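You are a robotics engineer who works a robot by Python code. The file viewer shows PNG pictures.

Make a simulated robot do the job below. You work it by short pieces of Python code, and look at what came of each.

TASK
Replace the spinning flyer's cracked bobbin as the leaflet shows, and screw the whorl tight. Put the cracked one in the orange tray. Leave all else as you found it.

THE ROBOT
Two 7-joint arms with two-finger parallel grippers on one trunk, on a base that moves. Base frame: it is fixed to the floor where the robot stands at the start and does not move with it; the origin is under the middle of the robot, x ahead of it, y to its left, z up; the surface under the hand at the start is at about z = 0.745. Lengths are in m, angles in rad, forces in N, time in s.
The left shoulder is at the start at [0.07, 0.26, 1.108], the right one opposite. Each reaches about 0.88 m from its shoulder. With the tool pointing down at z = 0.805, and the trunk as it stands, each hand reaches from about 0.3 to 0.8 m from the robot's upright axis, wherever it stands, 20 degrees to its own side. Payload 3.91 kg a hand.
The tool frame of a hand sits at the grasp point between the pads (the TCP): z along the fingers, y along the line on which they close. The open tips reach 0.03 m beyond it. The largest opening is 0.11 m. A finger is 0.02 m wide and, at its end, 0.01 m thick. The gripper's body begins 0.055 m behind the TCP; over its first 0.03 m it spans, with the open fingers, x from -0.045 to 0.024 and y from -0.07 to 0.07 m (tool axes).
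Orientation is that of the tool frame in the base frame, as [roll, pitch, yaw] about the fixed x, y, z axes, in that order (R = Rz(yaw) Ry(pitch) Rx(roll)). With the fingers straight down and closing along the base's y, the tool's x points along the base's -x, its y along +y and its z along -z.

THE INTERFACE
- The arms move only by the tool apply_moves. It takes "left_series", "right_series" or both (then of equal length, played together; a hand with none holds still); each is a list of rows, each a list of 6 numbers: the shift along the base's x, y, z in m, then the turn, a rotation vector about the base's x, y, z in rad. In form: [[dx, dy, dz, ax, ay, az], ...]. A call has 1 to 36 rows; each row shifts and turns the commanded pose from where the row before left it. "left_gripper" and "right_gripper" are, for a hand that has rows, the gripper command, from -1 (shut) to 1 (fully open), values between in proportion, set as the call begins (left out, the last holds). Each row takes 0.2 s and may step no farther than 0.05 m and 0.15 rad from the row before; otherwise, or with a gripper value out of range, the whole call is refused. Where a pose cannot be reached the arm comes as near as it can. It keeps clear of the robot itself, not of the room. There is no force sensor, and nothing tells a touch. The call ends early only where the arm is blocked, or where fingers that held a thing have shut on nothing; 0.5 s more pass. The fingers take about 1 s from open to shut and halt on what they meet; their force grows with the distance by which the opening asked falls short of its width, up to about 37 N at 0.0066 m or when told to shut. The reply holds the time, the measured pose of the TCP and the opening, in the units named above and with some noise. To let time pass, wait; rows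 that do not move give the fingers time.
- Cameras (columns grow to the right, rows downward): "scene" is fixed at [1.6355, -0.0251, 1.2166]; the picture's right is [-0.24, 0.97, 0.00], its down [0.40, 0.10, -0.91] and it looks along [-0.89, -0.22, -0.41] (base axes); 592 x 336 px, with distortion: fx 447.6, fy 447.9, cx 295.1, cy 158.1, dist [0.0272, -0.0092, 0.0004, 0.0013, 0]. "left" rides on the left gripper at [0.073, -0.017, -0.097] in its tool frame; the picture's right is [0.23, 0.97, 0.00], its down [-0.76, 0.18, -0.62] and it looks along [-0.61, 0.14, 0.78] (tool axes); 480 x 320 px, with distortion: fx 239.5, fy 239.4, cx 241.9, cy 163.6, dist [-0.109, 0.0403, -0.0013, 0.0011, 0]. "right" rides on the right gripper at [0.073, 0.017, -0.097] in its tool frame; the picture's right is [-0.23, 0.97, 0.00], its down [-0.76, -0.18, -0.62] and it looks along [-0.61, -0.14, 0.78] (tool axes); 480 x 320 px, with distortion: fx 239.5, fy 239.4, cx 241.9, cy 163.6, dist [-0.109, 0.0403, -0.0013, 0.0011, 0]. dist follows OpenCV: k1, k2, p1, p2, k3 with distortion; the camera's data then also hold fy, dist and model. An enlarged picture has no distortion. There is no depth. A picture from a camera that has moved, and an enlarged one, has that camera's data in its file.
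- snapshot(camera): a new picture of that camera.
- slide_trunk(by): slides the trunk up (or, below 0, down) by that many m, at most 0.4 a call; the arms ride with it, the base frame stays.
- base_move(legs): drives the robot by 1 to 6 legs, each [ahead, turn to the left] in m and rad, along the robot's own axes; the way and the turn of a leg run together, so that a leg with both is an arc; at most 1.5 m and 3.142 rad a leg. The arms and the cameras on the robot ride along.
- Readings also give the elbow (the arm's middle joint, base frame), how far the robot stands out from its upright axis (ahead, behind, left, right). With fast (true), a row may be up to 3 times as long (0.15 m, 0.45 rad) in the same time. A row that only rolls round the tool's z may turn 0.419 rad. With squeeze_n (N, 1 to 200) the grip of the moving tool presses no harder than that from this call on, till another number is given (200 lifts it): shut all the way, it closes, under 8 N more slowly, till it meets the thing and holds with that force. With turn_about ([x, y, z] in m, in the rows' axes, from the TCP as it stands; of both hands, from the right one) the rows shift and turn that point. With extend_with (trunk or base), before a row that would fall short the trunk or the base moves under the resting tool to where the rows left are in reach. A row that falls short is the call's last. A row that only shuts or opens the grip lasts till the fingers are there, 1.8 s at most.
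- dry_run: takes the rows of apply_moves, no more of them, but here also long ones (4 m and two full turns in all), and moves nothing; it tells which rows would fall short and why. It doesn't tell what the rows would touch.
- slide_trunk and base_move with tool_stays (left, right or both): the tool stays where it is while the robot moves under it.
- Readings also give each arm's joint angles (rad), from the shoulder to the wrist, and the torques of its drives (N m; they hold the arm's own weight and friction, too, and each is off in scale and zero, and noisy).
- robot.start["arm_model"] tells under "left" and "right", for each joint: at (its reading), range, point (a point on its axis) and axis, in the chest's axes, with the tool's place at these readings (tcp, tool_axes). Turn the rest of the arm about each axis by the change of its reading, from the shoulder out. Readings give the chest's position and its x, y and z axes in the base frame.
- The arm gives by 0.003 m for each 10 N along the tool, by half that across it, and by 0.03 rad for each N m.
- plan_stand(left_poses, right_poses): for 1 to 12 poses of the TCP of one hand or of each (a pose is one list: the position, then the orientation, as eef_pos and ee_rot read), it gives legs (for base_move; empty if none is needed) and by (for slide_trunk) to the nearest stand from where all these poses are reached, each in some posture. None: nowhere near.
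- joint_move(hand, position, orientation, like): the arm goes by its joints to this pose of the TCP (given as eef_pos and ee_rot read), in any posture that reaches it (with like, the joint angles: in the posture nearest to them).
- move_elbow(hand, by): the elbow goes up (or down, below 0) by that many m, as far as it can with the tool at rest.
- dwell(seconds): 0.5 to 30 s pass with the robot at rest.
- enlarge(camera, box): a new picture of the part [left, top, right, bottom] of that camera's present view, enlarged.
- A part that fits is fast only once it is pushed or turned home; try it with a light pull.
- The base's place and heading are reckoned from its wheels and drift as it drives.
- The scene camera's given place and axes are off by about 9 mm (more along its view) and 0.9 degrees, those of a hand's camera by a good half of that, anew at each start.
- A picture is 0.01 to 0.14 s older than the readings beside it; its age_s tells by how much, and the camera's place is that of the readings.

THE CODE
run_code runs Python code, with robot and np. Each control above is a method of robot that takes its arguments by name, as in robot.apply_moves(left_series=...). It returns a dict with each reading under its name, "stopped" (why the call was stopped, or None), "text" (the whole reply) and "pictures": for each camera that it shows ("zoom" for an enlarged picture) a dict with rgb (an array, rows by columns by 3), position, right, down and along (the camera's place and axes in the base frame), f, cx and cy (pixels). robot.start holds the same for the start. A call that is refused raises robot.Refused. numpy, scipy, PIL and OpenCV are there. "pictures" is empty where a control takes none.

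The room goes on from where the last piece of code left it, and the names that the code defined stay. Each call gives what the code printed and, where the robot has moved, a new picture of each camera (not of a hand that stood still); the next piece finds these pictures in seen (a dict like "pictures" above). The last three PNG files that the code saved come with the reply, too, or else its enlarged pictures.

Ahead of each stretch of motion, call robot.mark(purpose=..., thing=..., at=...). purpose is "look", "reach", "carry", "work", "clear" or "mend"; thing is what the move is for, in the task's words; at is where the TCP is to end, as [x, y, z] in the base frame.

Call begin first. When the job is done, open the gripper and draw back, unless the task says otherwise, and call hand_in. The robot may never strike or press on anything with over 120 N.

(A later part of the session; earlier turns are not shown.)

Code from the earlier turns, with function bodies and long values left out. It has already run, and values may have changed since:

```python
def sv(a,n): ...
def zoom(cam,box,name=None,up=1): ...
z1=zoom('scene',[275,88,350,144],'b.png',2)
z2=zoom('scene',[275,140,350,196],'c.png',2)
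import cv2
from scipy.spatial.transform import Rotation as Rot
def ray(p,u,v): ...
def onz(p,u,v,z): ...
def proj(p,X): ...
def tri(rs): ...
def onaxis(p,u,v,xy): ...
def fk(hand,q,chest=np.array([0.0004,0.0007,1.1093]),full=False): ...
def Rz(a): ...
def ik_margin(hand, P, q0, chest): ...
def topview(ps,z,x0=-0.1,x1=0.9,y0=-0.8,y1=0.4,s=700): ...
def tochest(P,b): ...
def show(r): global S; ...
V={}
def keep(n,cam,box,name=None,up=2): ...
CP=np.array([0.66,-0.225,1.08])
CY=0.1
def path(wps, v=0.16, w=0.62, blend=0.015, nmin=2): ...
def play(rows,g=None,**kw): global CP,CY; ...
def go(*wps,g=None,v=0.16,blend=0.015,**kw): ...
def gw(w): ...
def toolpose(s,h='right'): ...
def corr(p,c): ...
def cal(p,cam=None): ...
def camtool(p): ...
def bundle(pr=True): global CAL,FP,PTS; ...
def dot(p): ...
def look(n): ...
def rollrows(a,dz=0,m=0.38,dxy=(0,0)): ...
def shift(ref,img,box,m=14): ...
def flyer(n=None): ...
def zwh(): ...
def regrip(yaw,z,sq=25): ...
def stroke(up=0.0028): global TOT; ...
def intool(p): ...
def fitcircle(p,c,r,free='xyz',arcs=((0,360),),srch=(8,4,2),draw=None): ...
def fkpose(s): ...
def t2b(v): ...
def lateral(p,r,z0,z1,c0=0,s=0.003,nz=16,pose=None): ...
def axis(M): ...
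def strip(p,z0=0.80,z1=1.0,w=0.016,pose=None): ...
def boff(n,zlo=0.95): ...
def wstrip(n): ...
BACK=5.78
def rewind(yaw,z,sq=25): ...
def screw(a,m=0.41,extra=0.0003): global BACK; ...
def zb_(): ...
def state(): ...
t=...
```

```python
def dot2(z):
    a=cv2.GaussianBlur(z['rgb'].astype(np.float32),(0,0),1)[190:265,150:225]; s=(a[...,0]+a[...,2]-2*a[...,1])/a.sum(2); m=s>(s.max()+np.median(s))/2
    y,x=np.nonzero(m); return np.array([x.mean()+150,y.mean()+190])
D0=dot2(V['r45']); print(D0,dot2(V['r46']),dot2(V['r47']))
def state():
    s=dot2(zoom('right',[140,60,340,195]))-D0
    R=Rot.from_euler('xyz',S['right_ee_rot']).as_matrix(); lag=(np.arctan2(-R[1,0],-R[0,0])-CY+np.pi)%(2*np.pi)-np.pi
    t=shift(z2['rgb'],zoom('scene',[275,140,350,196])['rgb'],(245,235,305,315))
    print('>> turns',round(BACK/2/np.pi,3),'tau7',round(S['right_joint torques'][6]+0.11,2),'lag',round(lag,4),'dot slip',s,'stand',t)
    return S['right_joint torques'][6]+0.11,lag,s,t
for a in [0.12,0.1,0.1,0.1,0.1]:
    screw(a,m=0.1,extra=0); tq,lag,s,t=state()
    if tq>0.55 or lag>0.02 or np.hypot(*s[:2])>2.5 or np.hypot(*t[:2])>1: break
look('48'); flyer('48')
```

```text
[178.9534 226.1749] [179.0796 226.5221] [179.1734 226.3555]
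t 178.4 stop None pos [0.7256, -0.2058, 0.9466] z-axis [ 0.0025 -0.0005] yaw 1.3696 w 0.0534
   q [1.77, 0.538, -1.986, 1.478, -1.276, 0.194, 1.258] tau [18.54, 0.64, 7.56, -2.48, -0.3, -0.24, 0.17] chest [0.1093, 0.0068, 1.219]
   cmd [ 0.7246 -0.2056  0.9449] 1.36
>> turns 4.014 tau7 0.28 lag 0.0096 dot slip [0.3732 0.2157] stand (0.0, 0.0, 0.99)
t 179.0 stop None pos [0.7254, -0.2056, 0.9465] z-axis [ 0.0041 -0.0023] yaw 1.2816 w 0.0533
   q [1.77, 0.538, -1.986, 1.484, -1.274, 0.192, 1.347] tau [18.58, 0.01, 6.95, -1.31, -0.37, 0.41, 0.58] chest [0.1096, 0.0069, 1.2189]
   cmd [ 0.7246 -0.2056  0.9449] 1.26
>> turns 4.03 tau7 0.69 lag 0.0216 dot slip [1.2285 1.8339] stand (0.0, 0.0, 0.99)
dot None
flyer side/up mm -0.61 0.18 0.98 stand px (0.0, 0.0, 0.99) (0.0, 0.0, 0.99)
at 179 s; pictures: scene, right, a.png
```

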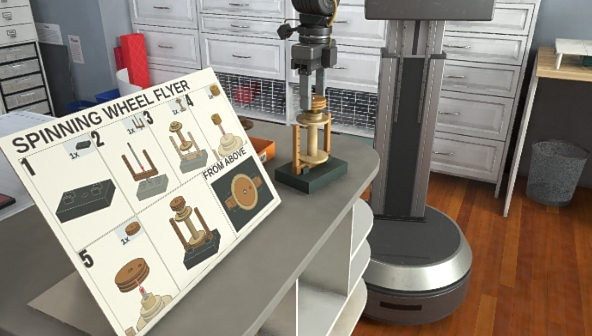

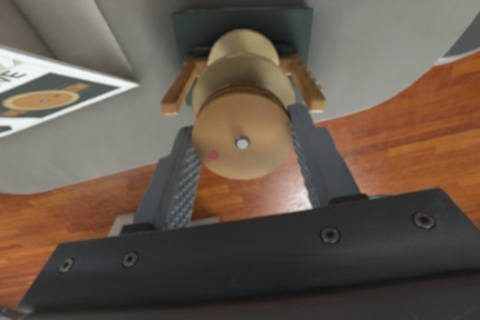

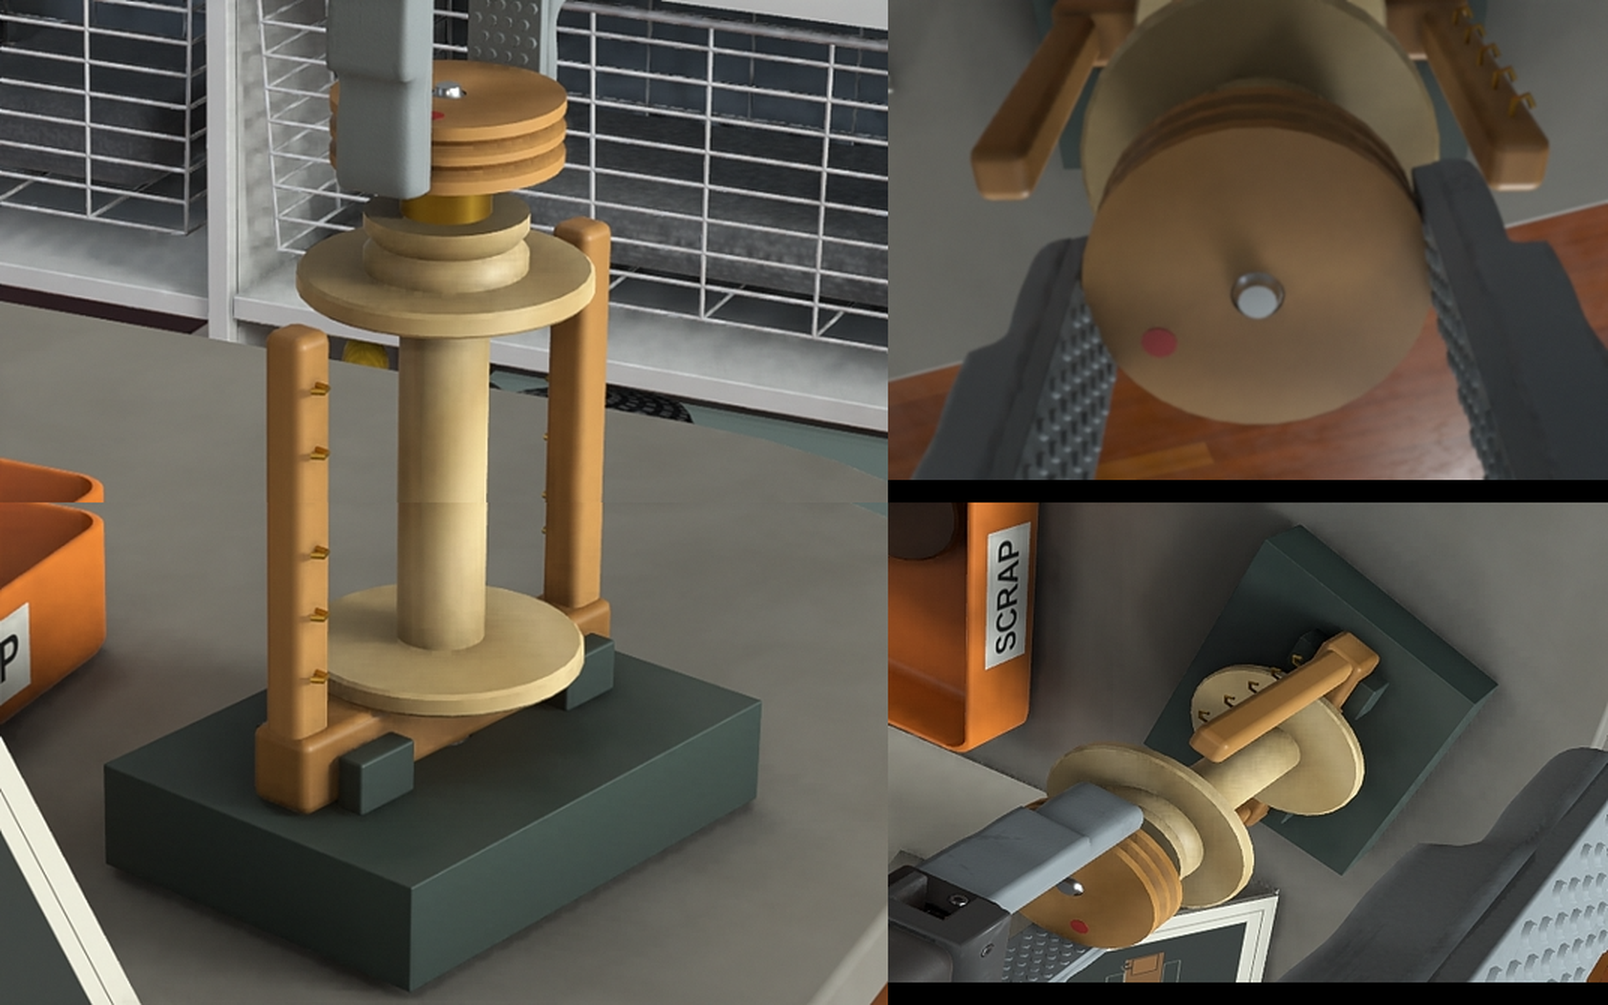

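```python
robot.mark(purpose="clear",thing="whorl",at=[0.66,-0.225,1.07])
play([[0]*6],g=gw(0.075))
go([*CP[:2],1.02,CY],[0.66,-0.225,1.07,CY-0.3],g=1,v=0.15,blend=0.01)
look('49'); flyer('49')
sv(np.hstack([strip(z1,0.87,0.95,w=0.03),strip(V['s49'],0.87,0.95,w=0.03)]),'b.png')
print(shift(z2['rgb'],V['s49b']['rgb'],(165,140,240,215)))
```

```text
t 179.8 stop None pos [0.7251, -0.2062, 0.945] z-axis [0.0037 0.003 ] yaw 1.2576 w 0.0746
   q [1.765, 0.543, -1.981, 1.48, -1.272, 0.194, 1.368] tau [19.58, 0.19, 8.9, -1.92, -0.19, 0.03, -0.09] chest [0.1097, 0.0068, 1.2189]
   cmd [ 0.7246 -0.2056  0.9449] 1.26
t 181.9 stop None pos [0.659, -0.2252, 1.0724] z-axis [-0.0022 -0.0021] yaw 0.9596 w 0.1097
   q [2.171, 0.623, -2.138, 1.833, -1.267, 0.414, 1.868] tau [16.54, -3.39, 7.89, -2.82, -0.23, 0.08, -0.16] chest [0.1104, 0.0071, 1.2182]
   cmd [ 0.66  -0.225  1.07 ] 0.96
dot [161.92 184.02]
flyer side/up mm -0.44 0.09 0.99 stand px (0.0, 0.0, 0.99) (0.0, 0.0, 0.99)
(-1.25, 0.0, 0.99)
at 182 s; pictures: scene, right, a.png, b.png
```

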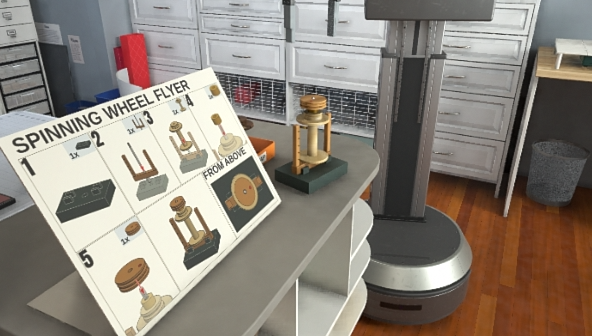

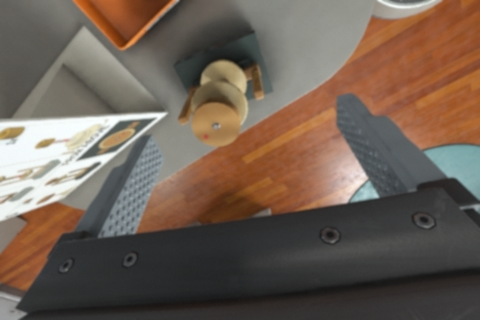

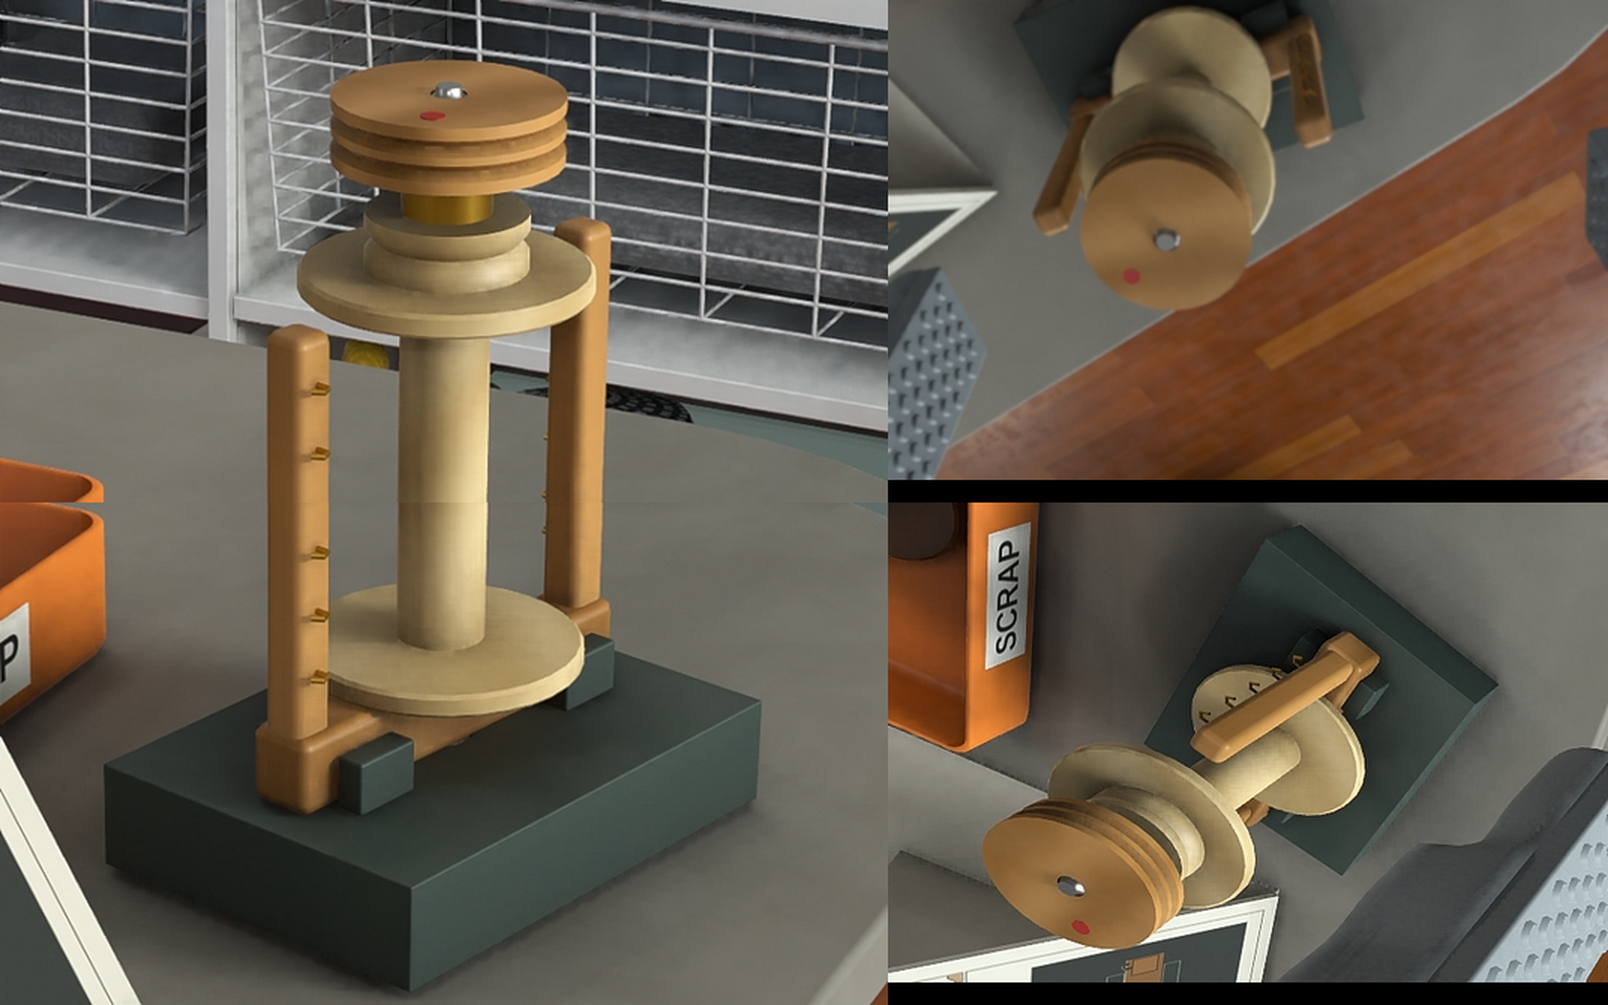

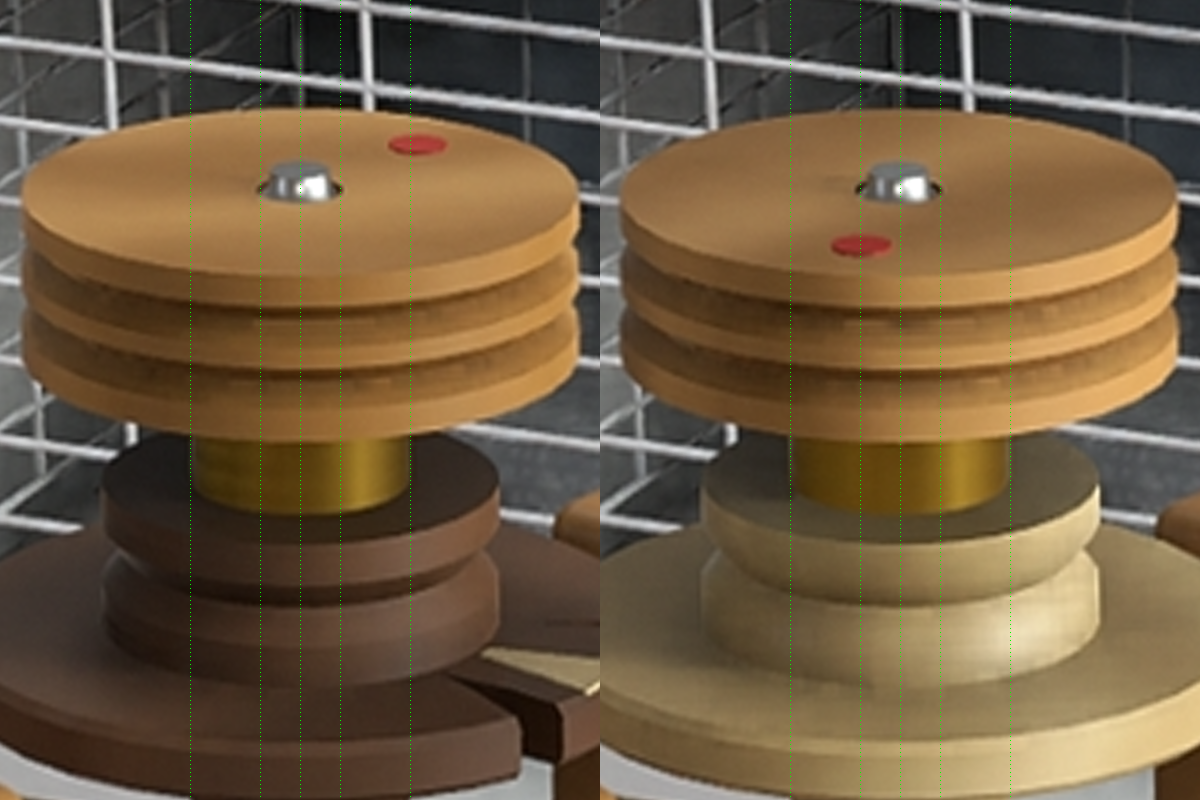

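Request:
hand_in()

```text
Handed in.
```

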